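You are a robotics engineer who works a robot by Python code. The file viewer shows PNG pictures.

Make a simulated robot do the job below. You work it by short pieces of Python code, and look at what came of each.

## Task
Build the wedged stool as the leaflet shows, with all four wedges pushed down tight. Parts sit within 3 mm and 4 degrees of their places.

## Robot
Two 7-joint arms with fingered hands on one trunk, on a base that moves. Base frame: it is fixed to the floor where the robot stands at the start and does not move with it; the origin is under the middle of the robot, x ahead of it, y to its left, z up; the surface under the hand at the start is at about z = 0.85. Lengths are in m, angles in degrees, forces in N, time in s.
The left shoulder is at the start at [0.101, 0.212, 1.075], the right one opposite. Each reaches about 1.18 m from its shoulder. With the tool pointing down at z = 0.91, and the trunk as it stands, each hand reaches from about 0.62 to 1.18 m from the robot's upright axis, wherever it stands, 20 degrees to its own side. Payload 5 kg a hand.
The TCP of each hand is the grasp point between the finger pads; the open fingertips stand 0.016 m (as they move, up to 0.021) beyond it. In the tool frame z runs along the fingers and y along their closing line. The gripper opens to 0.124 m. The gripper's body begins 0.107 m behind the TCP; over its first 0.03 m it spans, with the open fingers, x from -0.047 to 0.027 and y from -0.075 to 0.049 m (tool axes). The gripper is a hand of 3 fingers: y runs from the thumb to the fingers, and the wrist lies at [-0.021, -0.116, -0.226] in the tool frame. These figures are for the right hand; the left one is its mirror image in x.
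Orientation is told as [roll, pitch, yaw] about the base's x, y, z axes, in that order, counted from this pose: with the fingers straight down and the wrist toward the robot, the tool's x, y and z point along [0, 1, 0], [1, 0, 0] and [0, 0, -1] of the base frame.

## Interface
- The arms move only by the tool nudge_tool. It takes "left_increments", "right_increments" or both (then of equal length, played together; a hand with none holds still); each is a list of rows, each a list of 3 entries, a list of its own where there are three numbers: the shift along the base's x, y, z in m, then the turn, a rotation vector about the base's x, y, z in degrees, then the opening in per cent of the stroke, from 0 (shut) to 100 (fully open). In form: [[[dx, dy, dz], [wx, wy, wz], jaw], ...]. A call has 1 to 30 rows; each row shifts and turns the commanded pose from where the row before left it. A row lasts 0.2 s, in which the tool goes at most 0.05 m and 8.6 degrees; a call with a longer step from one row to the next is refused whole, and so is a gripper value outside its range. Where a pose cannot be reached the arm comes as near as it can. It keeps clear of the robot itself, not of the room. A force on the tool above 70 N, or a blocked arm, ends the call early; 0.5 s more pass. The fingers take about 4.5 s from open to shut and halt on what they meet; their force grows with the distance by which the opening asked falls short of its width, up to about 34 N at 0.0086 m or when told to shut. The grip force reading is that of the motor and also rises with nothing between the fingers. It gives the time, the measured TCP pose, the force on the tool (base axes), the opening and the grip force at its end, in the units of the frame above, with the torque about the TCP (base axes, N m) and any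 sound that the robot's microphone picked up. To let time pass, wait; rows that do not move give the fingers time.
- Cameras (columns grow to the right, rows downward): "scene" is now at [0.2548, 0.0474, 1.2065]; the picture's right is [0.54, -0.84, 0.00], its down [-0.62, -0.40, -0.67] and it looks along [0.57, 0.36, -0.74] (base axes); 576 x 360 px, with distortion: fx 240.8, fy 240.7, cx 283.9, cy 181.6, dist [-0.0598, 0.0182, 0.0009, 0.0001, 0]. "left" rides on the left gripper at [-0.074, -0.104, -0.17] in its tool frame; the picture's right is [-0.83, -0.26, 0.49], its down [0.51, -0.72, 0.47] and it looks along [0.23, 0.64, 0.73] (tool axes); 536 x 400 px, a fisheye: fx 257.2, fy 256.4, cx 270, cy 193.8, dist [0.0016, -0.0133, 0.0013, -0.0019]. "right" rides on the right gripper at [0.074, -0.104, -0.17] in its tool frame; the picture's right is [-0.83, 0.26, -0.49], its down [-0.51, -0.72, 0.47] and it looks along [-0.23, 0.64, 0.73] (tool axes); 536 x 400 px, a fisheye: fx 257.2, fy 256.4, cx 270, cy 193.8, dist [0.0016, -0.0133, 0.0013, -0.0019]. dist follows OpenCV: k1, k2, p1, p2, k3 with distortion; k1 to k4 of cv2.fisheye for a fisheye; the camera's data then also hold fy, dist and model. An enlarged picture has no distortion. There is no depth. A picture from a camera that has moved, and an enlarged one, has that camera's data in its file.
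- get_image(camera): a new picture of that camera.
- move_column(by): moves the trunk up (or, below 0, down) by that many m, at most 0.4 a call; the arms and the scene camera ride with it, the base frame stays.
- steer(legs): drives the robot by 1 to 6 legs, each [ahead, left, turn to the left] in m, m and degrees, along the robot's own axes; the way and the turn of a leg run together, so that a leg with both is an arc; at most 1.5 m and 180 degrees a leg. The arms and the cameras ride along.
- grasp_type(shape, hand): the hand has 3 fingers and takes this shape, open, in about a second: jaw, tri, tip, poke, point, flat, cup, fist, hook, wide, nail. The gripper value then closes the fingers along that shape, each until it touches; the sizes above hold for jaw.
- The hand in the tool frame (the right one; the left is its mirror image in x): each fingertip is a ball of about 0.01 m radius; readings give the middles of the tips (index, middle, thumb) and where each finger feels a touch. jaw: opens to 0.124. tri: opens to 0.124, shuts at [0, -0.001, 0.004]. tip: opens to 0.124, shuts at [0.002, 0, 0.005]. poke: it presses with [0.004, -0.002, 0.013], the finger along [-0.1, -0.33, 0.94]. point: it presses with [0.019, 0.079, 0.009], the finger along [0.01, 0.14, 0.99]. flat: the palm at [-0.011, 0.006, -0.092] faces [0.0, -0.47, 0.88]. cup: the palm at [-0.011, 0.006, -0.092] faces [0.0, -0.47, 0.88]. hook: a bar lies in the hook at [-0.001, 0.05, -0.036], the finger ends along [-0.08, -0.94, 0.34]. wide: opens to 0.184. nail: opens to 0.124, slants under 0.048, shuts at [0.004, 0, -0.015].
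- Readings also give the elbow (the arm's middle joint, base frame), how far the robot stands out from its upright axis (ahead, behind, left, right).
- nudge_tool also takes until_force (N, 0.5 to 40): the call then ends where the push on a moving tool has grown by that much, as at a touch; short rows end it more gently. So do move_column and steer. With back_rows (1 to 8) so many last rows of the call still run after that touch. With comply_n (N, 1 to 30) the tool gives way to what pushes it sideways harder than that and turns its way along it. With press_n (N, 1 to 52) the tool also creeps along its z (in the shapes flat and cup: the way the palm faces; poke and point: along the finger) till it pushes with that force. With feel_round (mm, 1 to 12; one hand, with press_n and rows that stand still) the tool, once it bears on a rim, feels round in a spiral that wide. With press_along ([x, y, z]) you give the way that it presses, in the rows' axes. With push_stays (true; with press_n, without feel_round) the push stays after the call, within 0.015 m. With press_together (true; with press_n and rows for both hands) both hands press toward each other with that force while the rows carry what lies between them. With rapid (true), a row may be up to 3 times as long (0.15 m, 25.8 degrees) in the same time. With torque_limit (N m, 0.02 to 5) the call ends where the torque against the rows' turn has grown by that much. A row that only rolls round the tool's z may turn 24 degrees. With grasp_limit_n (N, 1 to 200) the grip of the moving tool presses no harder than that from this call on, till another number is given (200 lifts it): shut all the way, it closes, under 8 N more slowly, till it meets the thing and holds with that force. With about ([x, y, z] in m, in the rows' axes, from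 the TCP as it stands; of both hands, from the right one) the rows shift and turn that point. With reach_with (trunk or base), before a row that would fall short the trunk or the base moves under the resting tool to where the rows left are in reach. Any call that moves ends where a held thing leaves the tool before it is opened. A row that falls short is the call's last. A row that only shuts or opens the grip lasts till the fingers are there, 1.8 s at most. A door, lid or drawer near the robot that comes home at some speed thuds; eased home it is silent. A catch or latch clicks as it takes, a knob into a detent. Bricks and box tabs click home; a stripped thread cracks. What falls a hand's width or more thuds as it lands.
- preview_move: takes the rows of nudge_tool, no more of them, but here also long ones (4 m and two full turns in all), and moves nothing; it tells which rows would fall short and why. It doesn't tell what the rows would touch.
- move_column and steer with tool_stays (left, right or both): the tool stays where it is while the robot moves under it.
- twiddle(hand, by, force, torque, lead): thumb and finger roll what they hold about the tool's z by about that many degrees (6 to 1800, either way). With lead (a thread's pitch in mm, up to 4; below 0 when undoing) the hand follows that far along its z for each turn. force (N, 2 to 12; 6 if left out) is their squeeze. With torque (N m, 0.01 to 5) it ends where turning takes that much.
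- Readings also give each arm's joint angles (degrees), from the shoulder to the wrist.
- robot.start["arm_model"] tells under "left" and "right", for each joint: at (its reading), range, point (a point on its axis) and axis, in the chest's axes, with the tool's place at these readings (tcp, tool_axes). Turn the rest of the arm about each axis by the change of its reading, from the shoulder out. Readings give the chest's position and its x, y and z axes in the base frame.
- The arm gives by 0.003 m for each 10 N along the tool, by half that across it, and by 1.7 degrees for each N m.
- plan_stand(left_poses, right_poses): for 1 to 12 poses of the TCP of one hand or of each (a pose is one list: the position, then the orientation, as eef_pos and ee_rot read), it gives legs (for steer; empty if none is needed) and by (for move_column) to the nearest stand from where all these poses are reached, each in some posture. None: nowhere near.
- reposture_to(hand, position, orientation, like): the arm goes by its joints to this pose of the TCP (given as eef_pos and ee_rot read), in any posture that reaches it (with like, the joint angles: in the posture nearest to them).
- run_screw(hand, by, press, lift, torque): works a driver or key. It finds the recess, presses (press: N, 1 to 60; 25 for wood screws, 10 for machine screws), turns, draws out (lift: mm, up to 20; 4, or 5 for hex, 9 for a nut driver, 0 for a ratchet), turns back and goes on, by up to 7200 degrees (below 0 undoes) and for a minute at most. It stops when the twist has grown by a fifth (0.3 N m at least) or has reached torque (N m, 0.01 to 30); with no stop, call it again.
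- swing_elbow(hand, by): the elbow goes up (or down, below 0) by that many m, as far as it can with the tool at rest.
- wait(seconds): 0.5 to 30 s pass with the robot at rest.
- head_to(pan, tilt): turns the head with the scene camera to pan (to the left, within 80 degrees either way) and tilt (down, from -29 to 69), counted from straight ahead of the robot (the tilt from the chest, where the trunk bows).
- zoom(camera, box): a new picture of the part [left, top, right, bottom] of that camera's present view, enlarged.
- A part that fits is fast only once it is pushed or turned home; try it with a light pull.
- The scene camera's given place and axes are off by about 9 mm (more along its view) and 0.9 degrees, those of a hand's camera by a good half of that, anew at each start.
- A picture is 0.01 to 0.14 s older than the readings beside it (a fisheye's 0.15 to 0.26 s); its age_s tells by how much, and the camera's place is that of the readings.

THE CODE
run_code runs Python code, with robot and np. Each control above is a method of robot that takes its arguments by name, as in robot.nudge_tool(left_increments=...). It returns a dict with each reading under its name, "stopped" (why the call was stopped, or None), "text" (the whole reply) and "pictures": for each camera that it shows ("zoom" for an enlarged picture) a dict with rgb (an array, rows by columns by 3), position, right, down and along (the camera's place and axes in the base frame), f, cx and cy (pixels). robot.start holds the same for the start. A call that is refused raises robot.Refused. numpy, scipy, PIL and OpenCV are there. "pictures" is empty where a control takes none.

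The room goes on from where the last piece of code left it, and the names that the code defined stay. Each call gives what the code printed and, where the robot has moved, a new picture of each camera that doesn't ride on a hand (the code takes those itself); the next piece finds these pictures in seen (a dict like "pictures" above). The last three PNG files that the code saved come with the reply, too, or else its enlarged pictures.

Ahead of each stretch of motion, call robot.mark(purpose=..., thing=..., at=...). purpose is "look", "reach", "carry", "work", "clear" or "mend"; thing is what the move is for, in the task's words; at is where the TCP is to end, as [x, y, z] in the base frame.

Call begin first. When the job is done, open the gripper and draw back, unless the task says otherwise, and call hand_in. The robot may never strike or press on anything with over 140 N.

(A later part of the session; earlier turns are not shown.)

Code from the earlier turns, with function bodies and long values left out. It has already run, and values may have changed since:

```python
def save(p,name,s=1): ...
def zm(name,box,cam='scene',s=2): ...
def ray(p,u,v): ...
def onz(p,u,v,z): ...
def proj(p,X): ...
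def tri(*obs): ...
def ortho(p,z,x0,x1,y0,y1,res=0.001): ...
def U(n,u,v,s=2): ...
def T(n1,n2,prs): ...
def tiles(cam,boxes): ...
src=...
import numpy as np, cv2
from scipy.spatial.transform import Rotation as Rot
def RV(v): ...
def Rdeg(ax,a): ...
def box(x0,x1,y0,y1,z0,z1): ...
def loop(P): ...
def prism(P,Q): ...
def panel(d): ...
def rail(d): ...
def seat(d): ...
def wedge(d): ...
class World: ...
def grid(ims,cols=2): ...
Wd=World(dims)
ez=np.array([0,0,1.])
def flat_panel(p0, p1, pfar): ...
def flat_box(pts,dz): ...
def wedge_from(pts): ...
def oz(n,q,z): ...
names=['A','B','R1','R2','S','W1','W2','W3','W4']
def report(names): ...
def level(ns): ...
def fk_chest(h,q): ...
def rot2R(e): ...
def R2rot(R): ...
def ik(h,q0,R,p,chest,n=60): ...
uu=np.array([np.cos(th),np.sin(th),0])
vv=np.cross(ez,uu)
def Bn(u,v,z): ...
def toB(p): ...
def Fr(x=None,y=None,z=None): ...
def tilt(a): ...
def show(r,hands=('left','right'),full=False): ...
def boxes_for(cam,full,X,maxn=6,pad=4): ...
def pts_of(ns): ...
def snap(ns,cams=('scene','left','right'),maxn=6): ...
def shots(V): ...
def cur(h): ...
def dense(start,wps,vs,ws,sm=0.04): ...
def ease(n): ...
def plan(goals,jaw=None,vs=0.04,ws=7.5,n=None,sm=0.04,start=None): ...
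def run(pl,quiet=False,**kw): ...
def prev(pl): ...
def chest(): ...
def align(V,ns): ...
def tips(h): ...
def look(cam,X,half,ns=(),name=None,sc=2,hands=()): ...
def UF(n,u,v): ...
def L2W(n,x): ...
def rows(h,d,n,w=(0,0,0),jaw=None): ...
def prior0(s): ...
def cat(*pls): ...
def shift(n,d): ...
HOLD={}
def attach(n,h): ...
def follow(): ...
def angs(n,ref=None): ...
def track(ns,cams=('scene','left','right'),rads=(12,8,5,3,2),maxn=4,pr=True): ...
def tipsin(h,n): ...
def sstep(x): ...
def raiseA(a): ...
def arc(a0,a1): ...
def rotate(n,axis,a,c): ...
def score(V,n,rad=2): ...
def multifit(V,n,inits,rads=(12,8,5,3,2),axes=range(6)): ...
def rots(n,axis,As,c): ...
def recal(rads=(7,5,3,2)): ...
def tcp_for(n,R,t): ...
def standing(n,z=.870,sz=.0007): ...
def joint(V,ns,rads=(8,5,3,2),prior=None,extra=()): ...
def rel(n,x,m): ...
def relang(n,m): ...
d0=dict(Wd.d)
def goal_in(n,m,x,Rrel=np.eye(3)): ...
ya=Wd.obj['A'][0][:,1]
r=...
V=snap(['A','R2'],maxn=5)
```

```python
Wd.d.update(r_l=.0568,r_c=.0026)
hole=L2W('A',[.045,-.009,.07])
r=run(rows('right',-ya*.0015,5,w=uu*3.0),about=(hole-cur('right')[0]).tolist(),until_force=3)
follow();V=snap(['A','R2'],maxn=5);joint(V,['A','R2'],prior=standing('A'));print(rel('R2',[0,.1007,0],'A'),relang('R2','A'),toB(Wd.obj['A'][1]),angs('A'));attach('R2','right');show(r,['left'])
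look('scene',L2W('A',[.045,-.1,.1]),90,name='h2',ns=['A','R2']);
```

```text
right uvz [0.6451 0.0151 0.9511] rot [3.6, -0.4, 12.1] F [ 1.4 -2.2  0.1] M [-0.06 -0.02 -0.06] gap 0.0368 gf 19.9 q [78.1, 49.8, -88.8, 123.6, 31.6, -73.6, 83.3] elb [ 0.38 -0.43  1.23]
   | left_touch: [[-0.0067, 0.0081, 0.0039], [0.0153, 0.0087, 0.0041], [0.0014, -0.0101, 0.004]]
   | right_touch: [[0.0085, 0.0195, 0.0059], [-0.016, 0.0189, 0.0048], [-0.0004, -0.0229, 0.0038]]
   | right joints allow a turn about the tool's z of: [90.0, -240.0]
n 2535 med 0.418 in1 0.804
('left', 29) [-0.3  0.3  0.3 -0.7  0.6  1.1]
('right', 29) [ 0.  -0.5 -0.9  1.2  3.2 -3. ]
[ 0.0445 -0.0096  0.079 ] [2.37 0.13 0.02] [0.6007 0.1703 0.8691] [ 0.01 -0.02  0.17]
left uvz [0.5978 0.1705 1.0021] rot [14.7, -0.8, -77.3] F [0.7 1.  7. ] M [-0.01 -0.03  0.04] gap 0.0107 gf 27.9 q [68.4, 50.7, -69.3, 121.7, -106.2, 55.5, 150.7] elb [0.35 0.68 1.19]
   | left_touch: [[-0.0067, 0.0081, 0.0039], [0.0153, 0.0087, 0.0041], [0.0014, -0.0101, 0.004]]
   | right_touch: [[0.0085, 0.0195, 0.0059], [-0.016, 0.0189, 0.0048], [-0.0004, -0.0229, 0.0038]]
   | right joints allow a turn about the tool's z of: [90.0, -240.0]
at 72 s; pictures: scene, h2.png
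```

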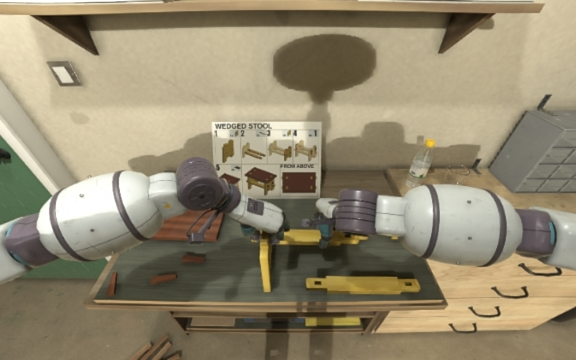

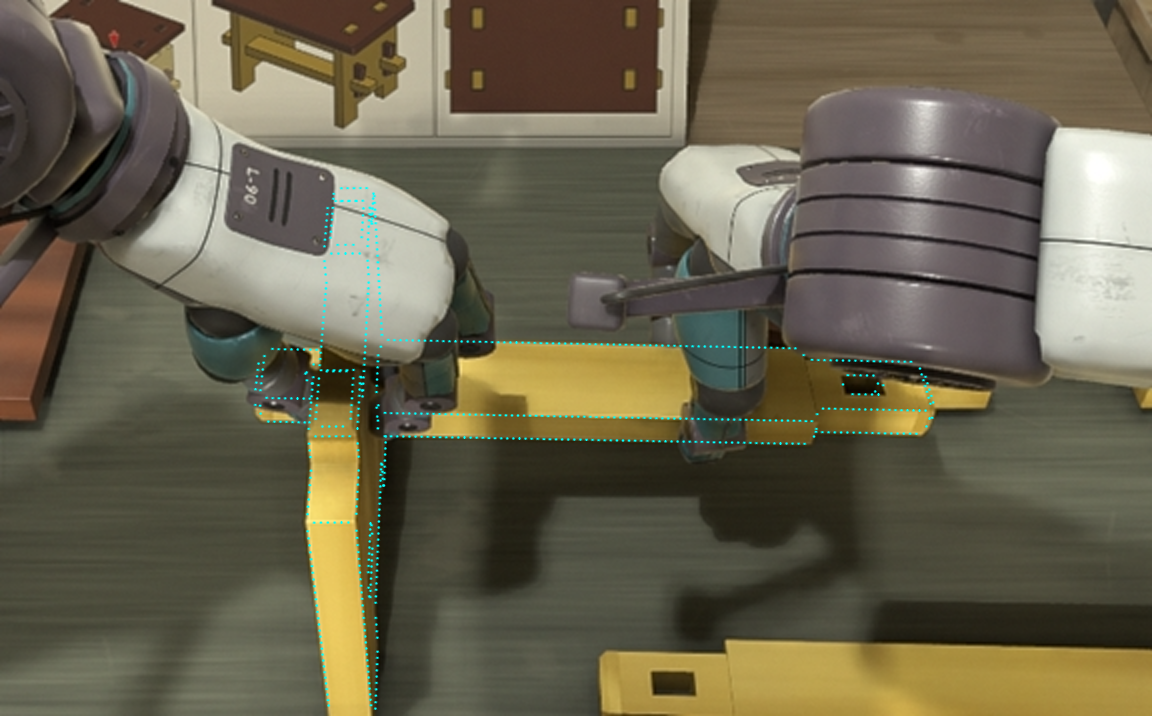

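```python
del HOLD['R2'];Wd.obj['R1']=Wd.obj['R1_0']
gR1=L2W('R1',[0,-.044,0]);RR1=Fr(y=Wd.obj['R1'][0][:,0],z=-ez);gR1[2]=.8878;gR1+=uu*.001
robot.mark(purpose='clear',thing='first rail',at=(cur('right')[0]+ez*.04).tolist())
r=run(rows('right',[0,0,0],1,jaw=47),quiet=True)
robot.mark(purpose='reach',thing='second rail',at=gR1.tolist())
p=cur('right')[0]
r=run(plan({'right':[(p+ez*.04-vv*.015,None),(Bn(.55,-.11,.99),RR1),(gR1+ez*.06,RR1),(gR1+ez*.022,RR1)]},vs=.03))
V=snap(['A','R2'],('scene','left'),maxn=5);joint(V,['A','R2'],rads=(14,8,5,3,2),prior=standing('A'));print(rel('R2',[0,.1007,0],'A'),relang('R2','A'),toB(Wd.obj['A'][1]),angs('A'));show(r,['left'])
V=track(['R1'],('right',));print(tipsin('right','R1'))
look('scene',L2W('A',[.045,-.1,.1]),90,name='h2',ns=['A','R2']);
```

```text
right uvz [ 0.5271 -0.1402  0.9092] rot [0.1, 0.2, 11.0] F [ 0.5 -0.4 -0.2] M [ 0.03 -0.03 -0.01] gap 0.0578 gf 0.1 q [71.4, 72.2, -94.1, 135.4, 21.7, -65.2, 82.5] elb [ 0.23 -0.54  1.27]
   | left_touch: [[-0.0067, 0.008, 0.0046], [0.0149, 0.0085, 0.0037], [0.0009, -0.0105, 0.0041]]
   | right joints allow a turn about the tool's z of: [90.0, -250.0]
n 1990 med 0.272 in1 0.937
('left', 30) [-0.2  0.2  0.2 -0.8  0.1  0.9]
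[ 0.0445 -0.0099  0.0787] [ 3.51  0.13 -0.25] [0.6006 0.1703 0.8693] [ 0.11 -0.07  0.22]
left uvz [0.5978 0.1702 1.0021] rot [14.6, -0.9, -77.4] F [-0.2  0.2  7.3] M [ 0.01  0.04 -0.04] gap 0.0106 gf 27.8 q [68.2, 50.6, -69.5, 121.5, -106.2, 55.4, 150.6] elb [0.35 0.68 1.2 ]
   | left_touch: [[-0.0067, 0.008, 0.0046], [0.0149, 0.0085, 0.0037], [0.0009, -0.0105, 0.0041]]
   | right joints allow a turn about the tool's z of: [90.0, -250.0]
n 438 med 0.72 in1 0.644
R1 uvz [ 0.5273 -0.0944  0.8762] moved mm [-1.3  0.6 -2.5] deg [-0.24  0.01  0.26] abs [-0.24  0.   -1.39]
[[ 0.0392 -0.0372  0.0281]
 [ 0.0402 -0.0622  0.0281]
 [-0.039  -0.0454  0.0293]]
at 76 s; pictures: scene, h2.png
```

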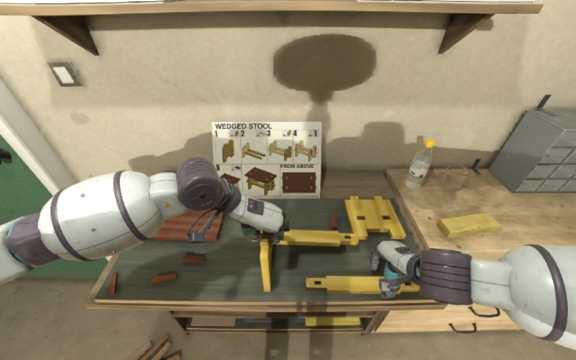

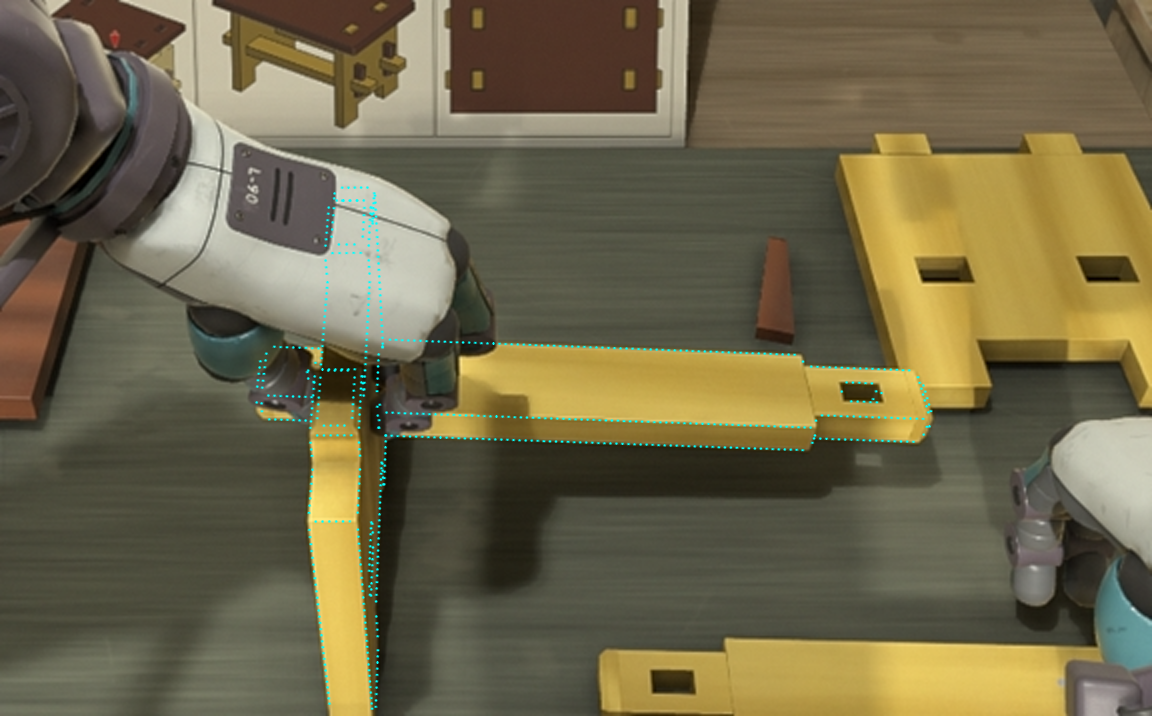

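```python
r=run(rows('right',Bn(.001,0,.8875-cur('right')[0][2]),4),quiet=True)
r=run(rows('right',[0,0,0],2,jaw=0),grasp_limit_n=20)
V=track(['R1'],('right','scene'));print(tipsin('right','R1'));attach('R1','right')
assert .03<r['right_finger_gap']<.042
pre=goal_in('R1','A',[-.045,-.022-.157,.0795],Rdeg([1,0,0],.8))
robot.mark(purpose='carry',thing='second rail',at=(pre[0]+vv*.07).tolist())
pl=plan({'right':[(cur('right')[0]+ez*.03,None),(pre[0]-vv*.035,pre[1]),pre]},vs=.022);prev(pl);prev(plan({'right':[pre,(pre[0]+vv*.072,pre[1])]}))
r=run(pl)
follow();V=snap(['A','R1'],maxn=5);joint(V,['A','R1','R2'],rads=(14,8,5,3,2),prior=standing('A'));print(rel('R1',[0,.1575,0],'A'),relang('R1','A'));attach('R1','right')
look('right',L2W('A',[-.045,-.02,.079]),60,name='h2',ns=['A','R1']);look('scene',L2W('A',[-.045,-.04,.079]),70,name='h1',ns=['A','R1']);
```

```text
right uvz [ 0.5278 -0.1378  0.8892] rot [0.1, 0.2, 11.0] F [0.6 0.2 0.7] M [-0.05  0.01  0.05] gap 0.0349 gf 19.5 q [69.4, 71.2, -94.5, 133.8, 19.2, -64.2, 83.6] elb [ 0.23 -0.53  1.26]
   | left_mean force: [-0.04, 0.17, 7.01]
   | left_touch: [[-0.007, 0.0082, 0.0048], [0.0156, 0.0087, 0.0046], [0.0015, -0.0098, 0.0036]]
   | right_mean force: [0.14, 0.08, 0.16]
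   | right_touch: [[0.009, 0.0174, 0.0054], [-0.0152, 0.0178, 0.0046], [0.0, -0.024, 0.0031]]
   | right joints allow a turn about the tool's z of: [90.0, -250.0]
n 798 med 0.561 in1 0.777
R1 uvz [ 0.5282 -0.0944  0.8803] moved mm [0.9 0.  4. ] deg [ 0.63  0.76 -0.09] abs [ 0.39  0.76 -1.48]
[[ 0.0254 -0.0342  0.0046]
 [ 0.025  -0.0589  0.0052]
 [-0.0317 -0.0438  0.0065]]
9 rows: every row is in reach
right fingertips at the last pose, as now bent (base frame): [[0.579, 0.081, 0.951], [0.584, 0.057, 0.951], [0.525, 0.059, 0.952]]
7 rows: every row is in reach
right fingertips at the last pose, as now bent (base frame): [[0.564, 0.151, 0.951], [0.569, 0.128, 0.951], [0.51, 0.13, 0.952]]
right uvz [ 0.5577 -0.0557  0.9564] rot [0.4, -0.8, 12.5] F [ 0.7 -0.8 -1.6] M [-0.03 -0.   -0.03] gap 0.0342 gf 19.7 q [75.7, 61.4, -90.5, 136.2, 26.9, -75.8, 83.4] elb [ 0.31 -0.49  1.25]
   | left_touch: [[-0.0069, 0.0078, 0.0052], [0.016, 0.0081, 0.0044], [0.0011, -0.0098, 0.0045]]
   | right_touch: [[0.0085, 0.0179, 0.0047], [-0.0148, 0.0176, 0.0049], [0.0007, -0.024, 0.0036]]
   | right joints allow a turn about the tool's z of: [80.0, -250.0]
n 3340 med 0.372 in1 0.777
('left', 33) [-0.8 -0.1  0.1 -1.1  0.1  0.8]
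('right', 33) [ 0.7  0.3  0.7 -1.1  2.3 -0.6]
[-0.0424 -0.0241  0.0746] [-0.46 -0.18 -0.57]
at 81 s; pictures: scene, h2.png, h1.png
```

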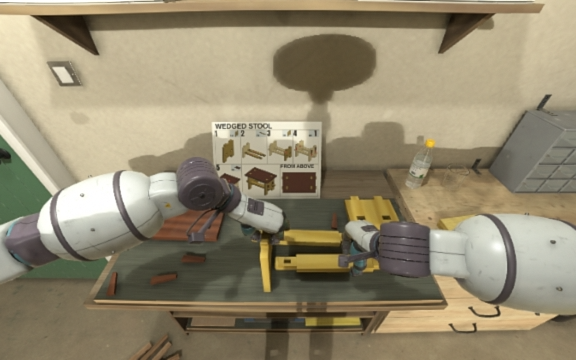

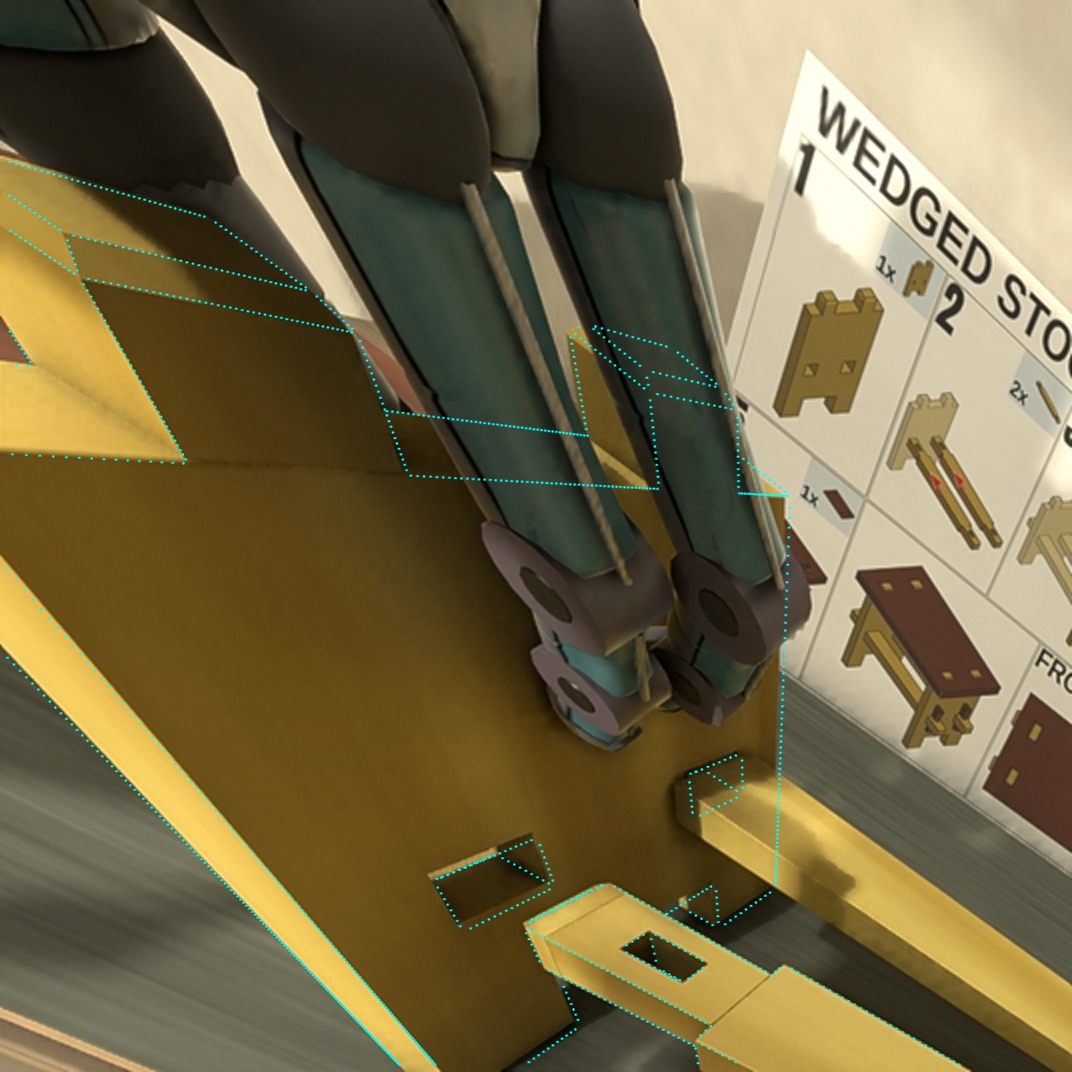

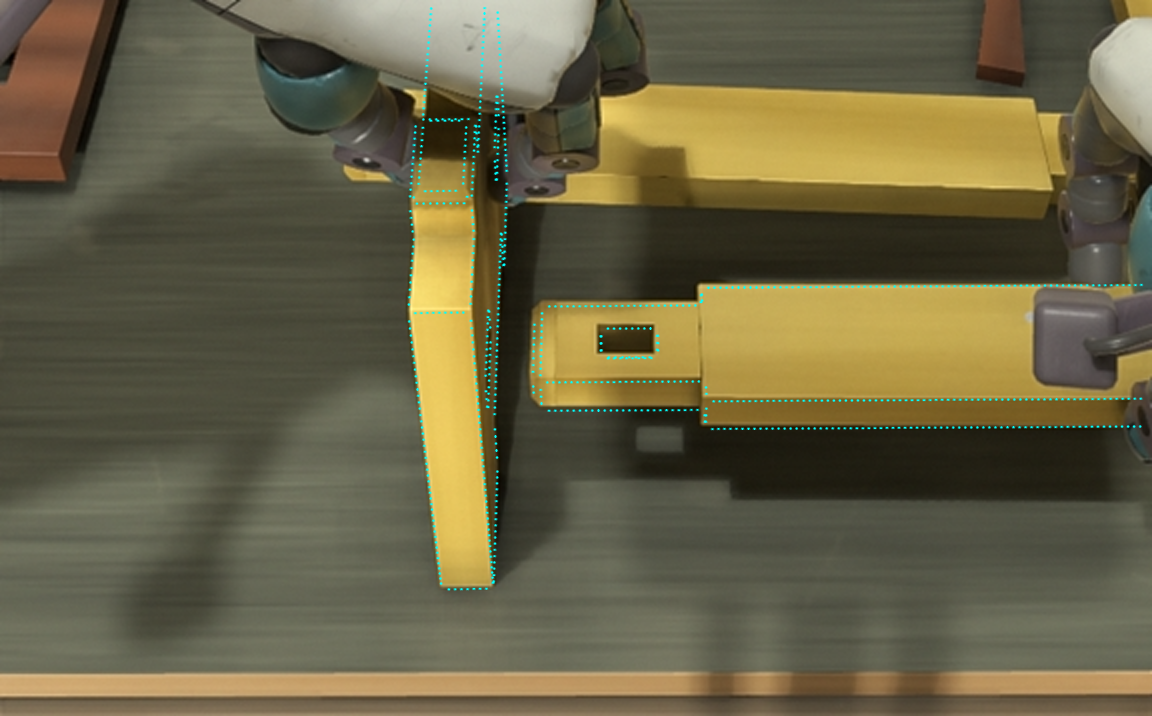

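```python
src=src.replace("/np.array([.0002]*3+[.0006]*3)","/np.array([.0002]*3+[.0006]*3)/(1 if f[1][0]=='scene' else 6)")
exec(src);Wd.__class__=World
for i in range(2):
    joint(V,['A','R1','R2'],rads=(8,6,4,3,2),prior=standing('A'));print(rel('R1',[0,.1575,0],'A'),relang('R1','A'))
attach('R1','right')
r=run(plan({'right':[goal_in('R1','A',[-.045,-.012-.1575,.079])]},vs=.008))
follow();V=snap(['A','R1'],maxn=5);joint(V,['A','R1','R2'],rads=(10,8,6,4,3,2),prior=standing('A'));print(rel('R1',[0,.1575,0],'A'),relang('R1','A'));attach('R1','right')
look('right',L2W('A',[-.045,-.01,.079]),30,name='h2',ns=['A','R1']);look('scene',L2W('A',[-.045,-.04,.079]),50,name='h1',ns=['A','R1']);
```

```text
n 3434 med 0.323 in1 0.851
('left', 33) [-2.5  0.6  0.8 -0.5  2.7  5.3]
('right', 33) [3.9 2.2 0.8 1.3 2.7 2.7]
[-0.0439 -0.0275  0.0759] [-0.5  -0.49 -0.35]
n 3460 med 0.343 in1 0.837
('left', 33) [-2.4  0.4  0.6 -0.6  2.9  3.2]
('right', 33) [4.3 2.2 0.6 0.8 1.5 0.7]
[-0.0443 -0.0279  0.0766] [-0.35 -0.41 -0.22]
right uvz [ 0.5562 -0.0392  0.9564] rot [0.8, -0.3, 12.5] F [ 0.5 -4.1 -1.1] M [-0.04  0.01 -0.04] gap 0.0342 gf 20.6 q [76.5, 59.3, -91.2, 135.9, 27.6, -77.1, 84.7] elb [ 0.32 -0.48  1.25]
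   | left_touch: [[-0.007, 0.0085, 0.0049], [0.0152, 0.0082, 0.004], [0.0004, -0.0092, 0.0036]]
   | right_touch: [[0.0093, 0.0185, 0.0057], [-0.0148, 0.0181, 0.0043], [0.0006, -0.0237, 0.004]]
   | right joints allow a turn about the tool's z of: [80.0, -250.0]
n 3474 med 0.308 in1 0.893
('left', 34) [-2.   0.   0.2 -0.9  2.7  2.4]
('right', 34) [-0.1 -0.7 -0.9 -0.6  1.4  0.5]
[-0.041  -0.0083  0.078 ] [ 0.07  0.07 -1.06]
at 82 s; pictures: scene, h2.png, h1.png
```

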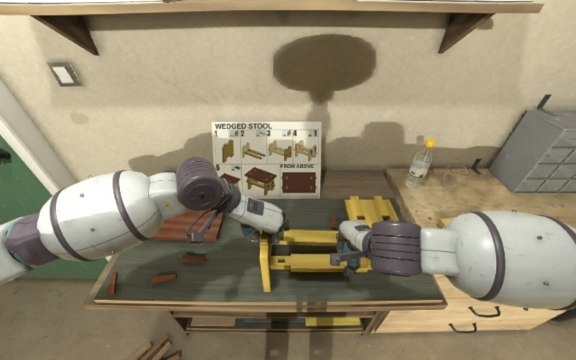

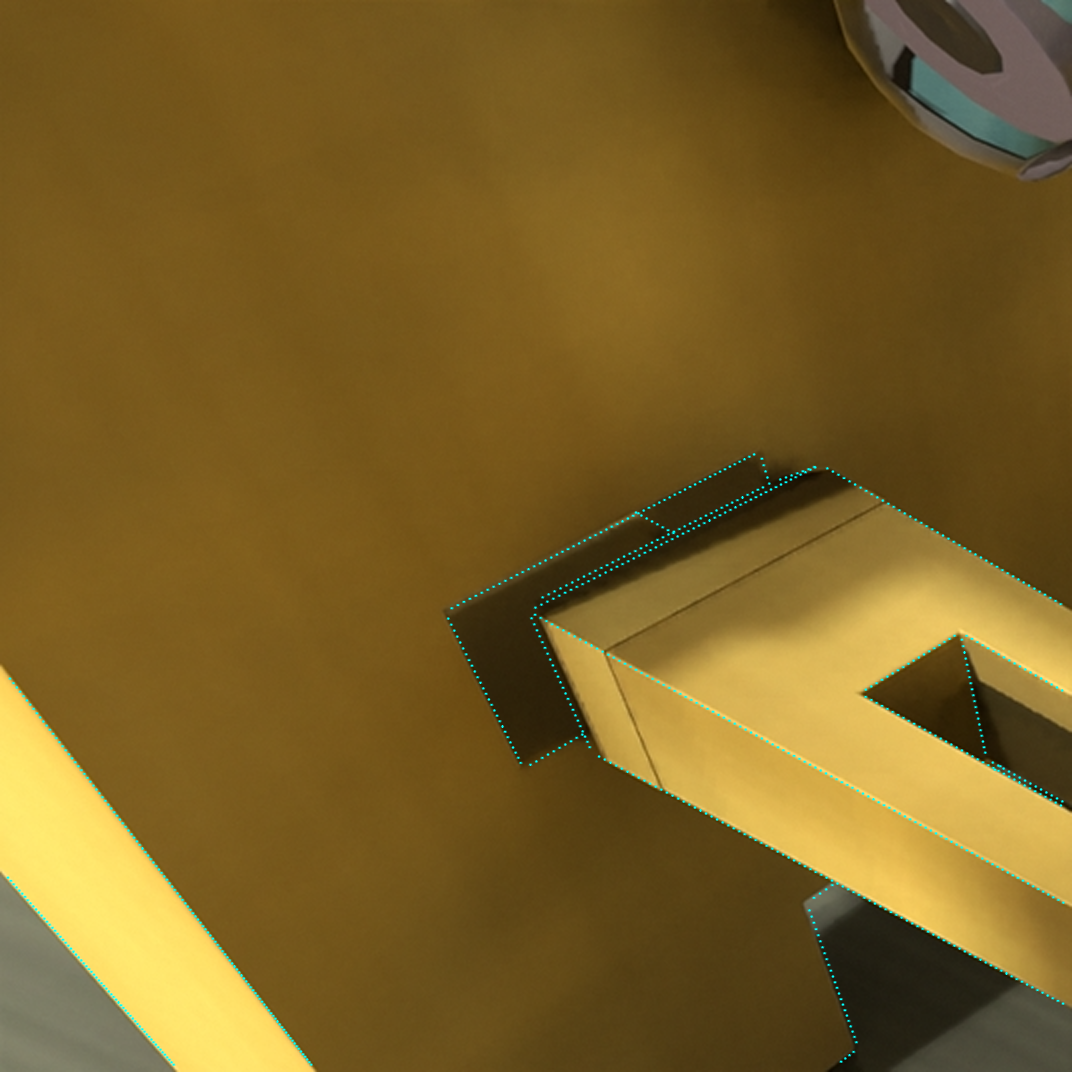

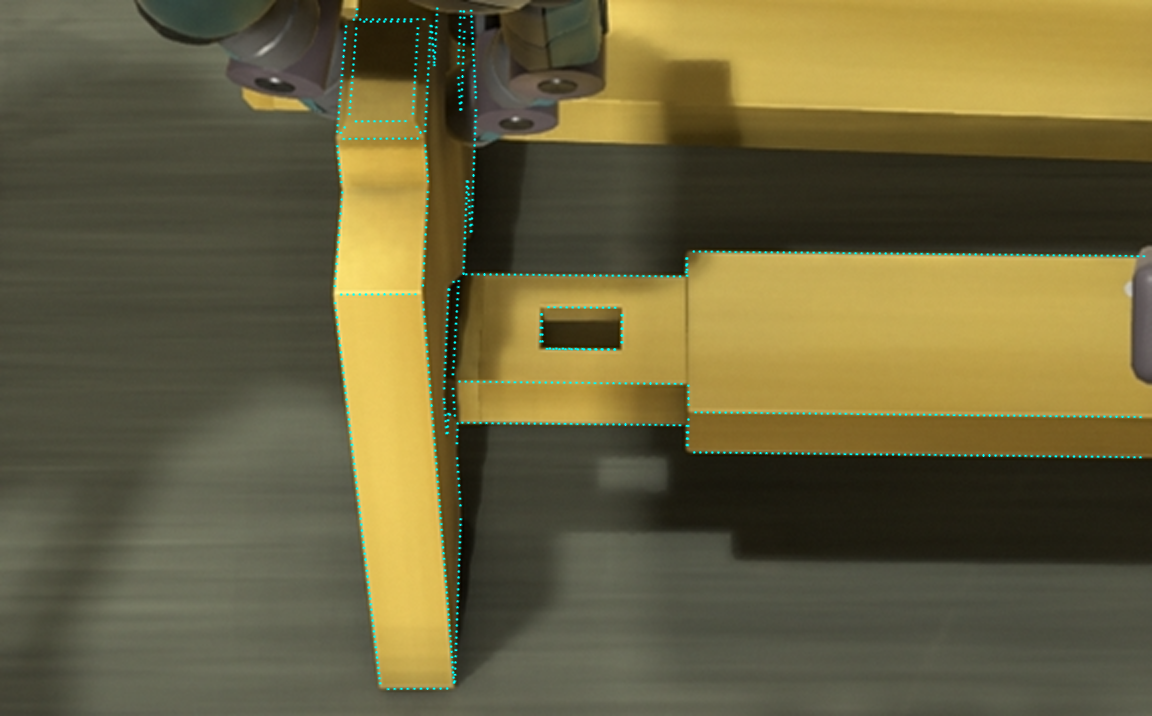

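```python
src=src.replace("else 6)","else 3)");exec(src);Wd.__class__=World;Wd.d['r_l']=.056
robot.mark(purpose='mend',thing='second rail',at=goal_in('R1','A',[-.045,-.012-.1567,.079])[0].tolist())
g=goal_in('R1','A',[-.0447,-.0125-.1567,.079])
r=run(plan({'right':[(cur('right')[0]-vv*.003,None),g]},vs=.003))
follow();V=snap(['A','R1'],maxn=5);joint(V,['A','R1','R2'],rads=(10,8,6,4,3,2),prior=standing('A'));print(rel('R1',[0,.1567,0],'A'),relang('R1','A'));attach('R1','right')
look('right',L2W('A',[-.045,-.01,.079]),30,name='h2',ns=['A','R1']);look('scene',L2W('A',[-.045,-.04,.079]),50,name='h1',ns=['A','R1']);
```

```text
right uvz [ 0.5581 -0.0422  0.959 ] rot [1.0, -0.4, 13.8] F [-0.7  0.5 -1.3] M [-0.05  0.    0.03] gap 0.0342 gf 20.2 q [76.6, 60.2, -91.1, 136.0, 27.9, -75.3, 83.4] elb [ 0.31 -0.49  1.25]
   | left_touch: [[-0.0073, 0.0082, 0.0056], [0.0157, 0.0081, 0.0033], [0.001, -0.0101, 0.0046]]
   | right_touch: [[0.0089, 0.0177, 0.0049], [-0.0148, 0.0184, 0.005], [0.0003, -0.0234, 0.0039]]
   | right joints allow a turn about the tool's z of: [90.0, -250.0]
n 3495 med 0.314 in1 0.913
('left', 35) [-1.4 -0.1  0.2 -1.2  1.5  2.8]
('right', 35) [ 0.  -0.4 -0.9  1.3  1.   1.8]
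[-0.045  -0.0102  0.08  ] [ 0.03  0.08 -0.12]
at 84 s; pictures: scene, h2.png, h1.png
```

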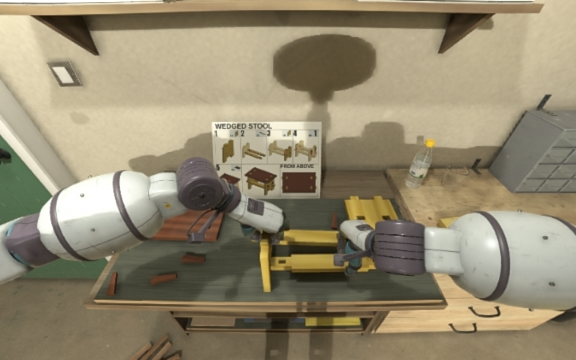

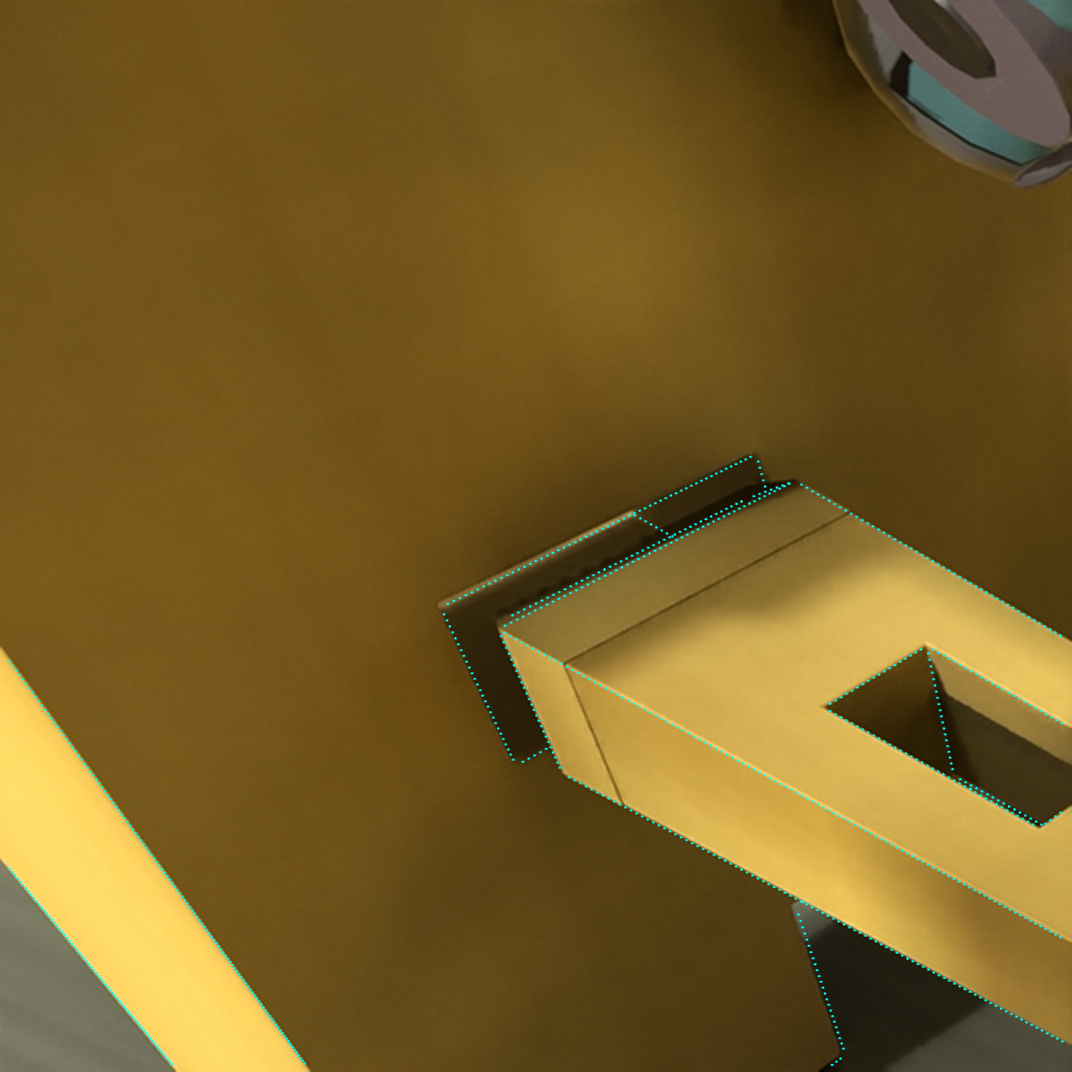

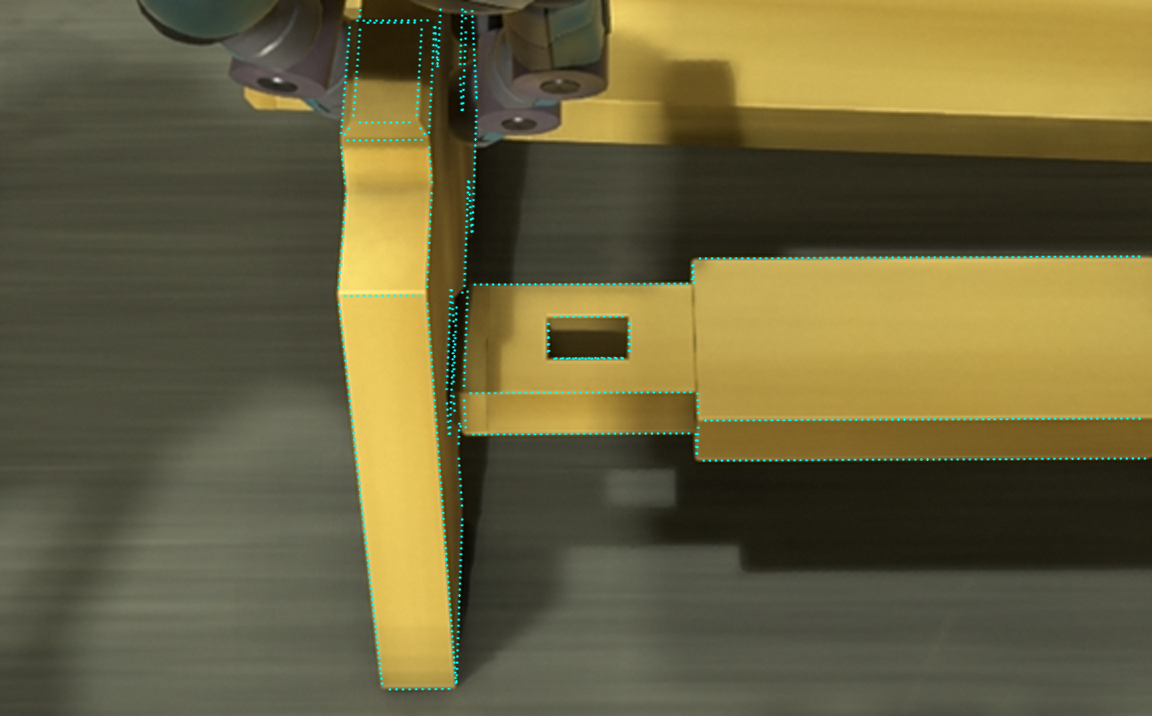

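```python
Wd.d.update(r_l=.0565,r_c=.0028)
ya=Wd.obj['A'][0][:,1]
robot.mark(purpose='work',thing='second rail',at=(cur('right')[0]+ya*.058).tolist())
r=run(cat(rows('right',ya*.001-ez*.0008,1),rows('right',ya*.006,3),rows('right',ya*.045,9),rows('right',ya*.008,5)),until_force=6)
follow();V=snap(['A','R1','R2'],maxn=6);joint(V,['A','R1','R2'],prior=standing('A'));attach('R1','right');show(r,['left'])
def rails():
    for n in ('R1','R2'): print(n,'shoulder',rel(n,[0,.1007,0],'A'),'ang',relang(n,'A'),'free tip',toB(L2W(n,[0,-.157,0])))
    print('A',toB(Wd.obj['A'][1]),angs('A'))
rails()
look('scene',L2W('A',[0,-.1,.1]),90,name='h2',ns=['A','R1','R2']);
```

```text
STOPPED: stopped in row 18 (right hand): the force on the tool changed by as much as was asked; the commanded pose now lies on the row's line, as far along as the tool got
right uvz [0.5585 0.0179 0.9578] rot [1.0, -0.4, 13.8] F [-0.4 -2.3 -1.7] M [-0.07 -0.   -0.02] gap 0.0346 gf 20.1 q [76.4, 51.8, -90.8, 135.0, 27.3, -82.0, 86.8] elb [ 0.37 -0.45  1.22]
   | left_touch: [[-0.0072, 0.0081, 0.0054], [0.0158, 0.0077, 0.0045], [0.0009, -0.0102, 0.0038]]
   | right_touch: [[0.0089, 0.0186, 0.0051], [-0.0144, 0.0187, 0.0057], [0.0013, -0.0237, 0.0037]]
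   | right joints allow a turn about the tool's z of: [80.0, -260.0]
   | stopped in row 18 (right hand): the force on the tool changed by as much as was asked; the commanded pose now lies on the row's line, as far along as the tool got
n 2923 med 0.222 in1 0.914
('left', 36) [-1.5 -0.3 -0.9  0.4  2.3  1.5]
('right', 36) [-0.8  0.6  1.1 -0.7  1.9  1.6]
STOPPED: stopped in row 18 (right hand): the force on the tool changed by as much as was asked; the commanded pose now lies on the row's line, as far along as the tool got
left uvz [0.5985 0.1712 1.0025] rot [14.5, -0.8, -77.5] F [-0.5  1.2 -0.3] M [-0.02  0.05 -0.03] gap 0.0105 gf 28.2 q [68.5, 50.6, -69.3, 121.8, -106.0, 55.8, 150.7] elb [0.36 0.68 1.19]
   | left_touch: [[-0.0072, 0.0081, 0.0054], [0.0158, 0.0077, 0.0045], [0.0009, -0.0102, 0.0038]]
   | right_touch: [[0.0089, 0.0186, 0.0051], [-0.0144, 0.0187, 0.0057], [0.0013, -0.0237, 0.0037]]
   | right joints allow a turn about the tool's z of: [80.0, -260.0]
   | stopped in row 18 (right hand): the force on the tool changed by as much as was asked; the commanded pose now lies on the row's line, as far along as the tool got
R1 shoulder [-0.045  -0.0092  0.0789] ang [-0.12 -0.03  0.66] free tip [ 0.5578 -0.0954  0.9467]
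R2 shoulder [ 0.0447 -0.0149  0.0781] ang [3.96 0.29 0.14] free tip [ 0.6452 -0.1005  0.9277]
A [0.6005 0.1722 0.8699] [ 0.54 -0.13 -0.09]
at 88 s; pictures: scene, h2.png
```

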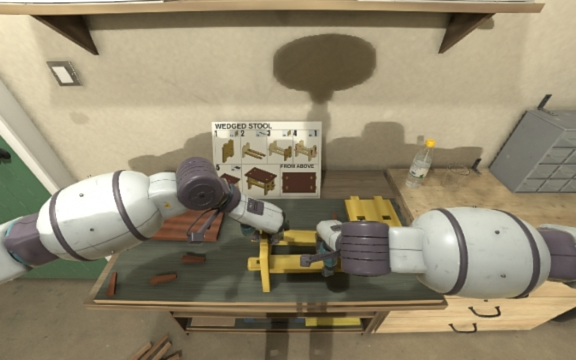

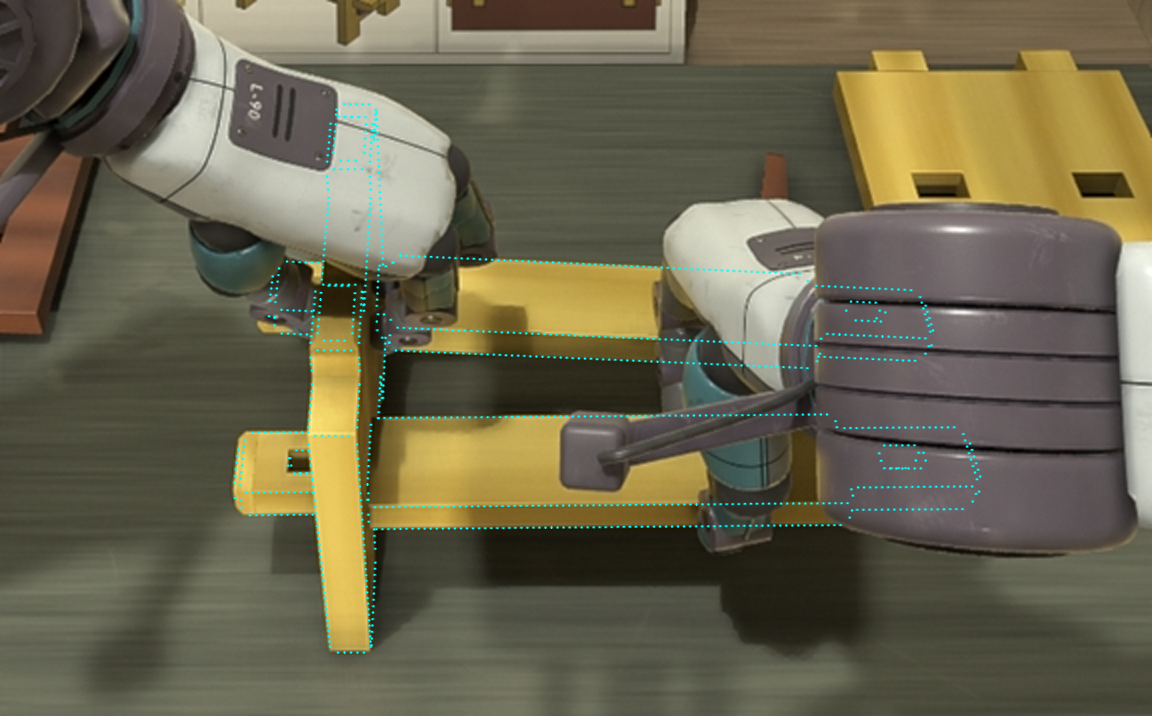

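```python
def about(h,axis,a,c,d=0): p,R=cur(h);M=Rdeg(axis,a);return c+M@(p-c)+d,M@R
gl=about('left',uu,-4.4,L2W('A',[0,.009,0]),-ez*.0025);gr=about('right',ez,-.55,L2W('A',[-.045,0,.079]),vv*.0057+ez*.0008)
robot.mark(purpose='work',thing='first end panel with the rails',at=gl[0].tolist())
r=run(plan({'left':[gl],'right':[gr]},n=6))
attachA=Wd.obj['A'];c=L2W('A',[0,.009,0]);rotate('A',uu,-4.2,c);rotate('R2',uu,-4.2,c)
def onmat(n): return lambda s:np.r_[s.obj[n][0][2,0]/.002,(s.obj[n][1][2]-.8703)/.0007]
follow();V=snap(['A','R1','R2'],maxn=6);joint(V,['A','R1','R2'],rads=(12,8,5,3,2),prior=onmat('A'));rails()
look('scene',L2W('A',[0,-.1,.1]),90,name='h2',ns=['A','R1','R2']);look('left',L2W('A',[0,0,.079]),80,name='h1',ns=['A','R1','R2']);
```

```text
left uvz [0.5988 0.1809 1.0033] rot [14.5, -5.1, -77.7] F [ 1.4 -1.9  5.1] M [ 0.06 -0.   -0.02] gap 0.0105 gf 28.2 q [66.2, 53.4, -67.7, 121.4, -101.6, 51.1, 145.9] elb [0.33 0.7  1.19]
right uvz [0.5555 0.0232 0.9591] rot [1.0, -0.3, 13.3] F [-0.2 -0.2  0.7] M [-0.04  0.04  0.  ] gap 0.0346 gf 19.8 q [76.1, 50.8, -90.6, 135.1, 27.1, -83.3, 87.6] elb [ 0.37 -0.44  1.22]
   | left_touch: [[-0.0069, 0.0077, 0.0053], [0.0161, 0.009, 0.004], [0.0008, -0.0098, 0.004]]
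   | right_touch: [[0.0093, 0.0179, 0.0053], [-0.015, 0.0185, 0.0059], [0.0011, -0.0232, 0.0041]]
   | left joints allow a turn about the tool's z of: [270.0, -20.0]
   | right joints allow a turn about the tool's z of: [80.0, -260.0]
n 2842 med 0.225 in1 0.928
('left', 37) [-2.1 -0.6  0.4 -6.3  4.   2.2]
('right', 37) [-0.6  1.6 -0.4 -0.5  3.4 -1.7]
R1 shoulder [-0.0455 -0.0097  0.0785] ang [ 3.29  0.05 -0.06] free tip [ 0.5542 -0.0897  0.9477]
R2 shoulder [ 0.0448 -0.015   0.078 ] ang [3.85 0.15 0.05] free tip [ 0.645  -0.0953  0.9452]
A [0.6007 0.1733 0.87  ] [-3.04 -0.13 -0.13]
at 90 s; pictures: scene, h2.png, h1.png
```

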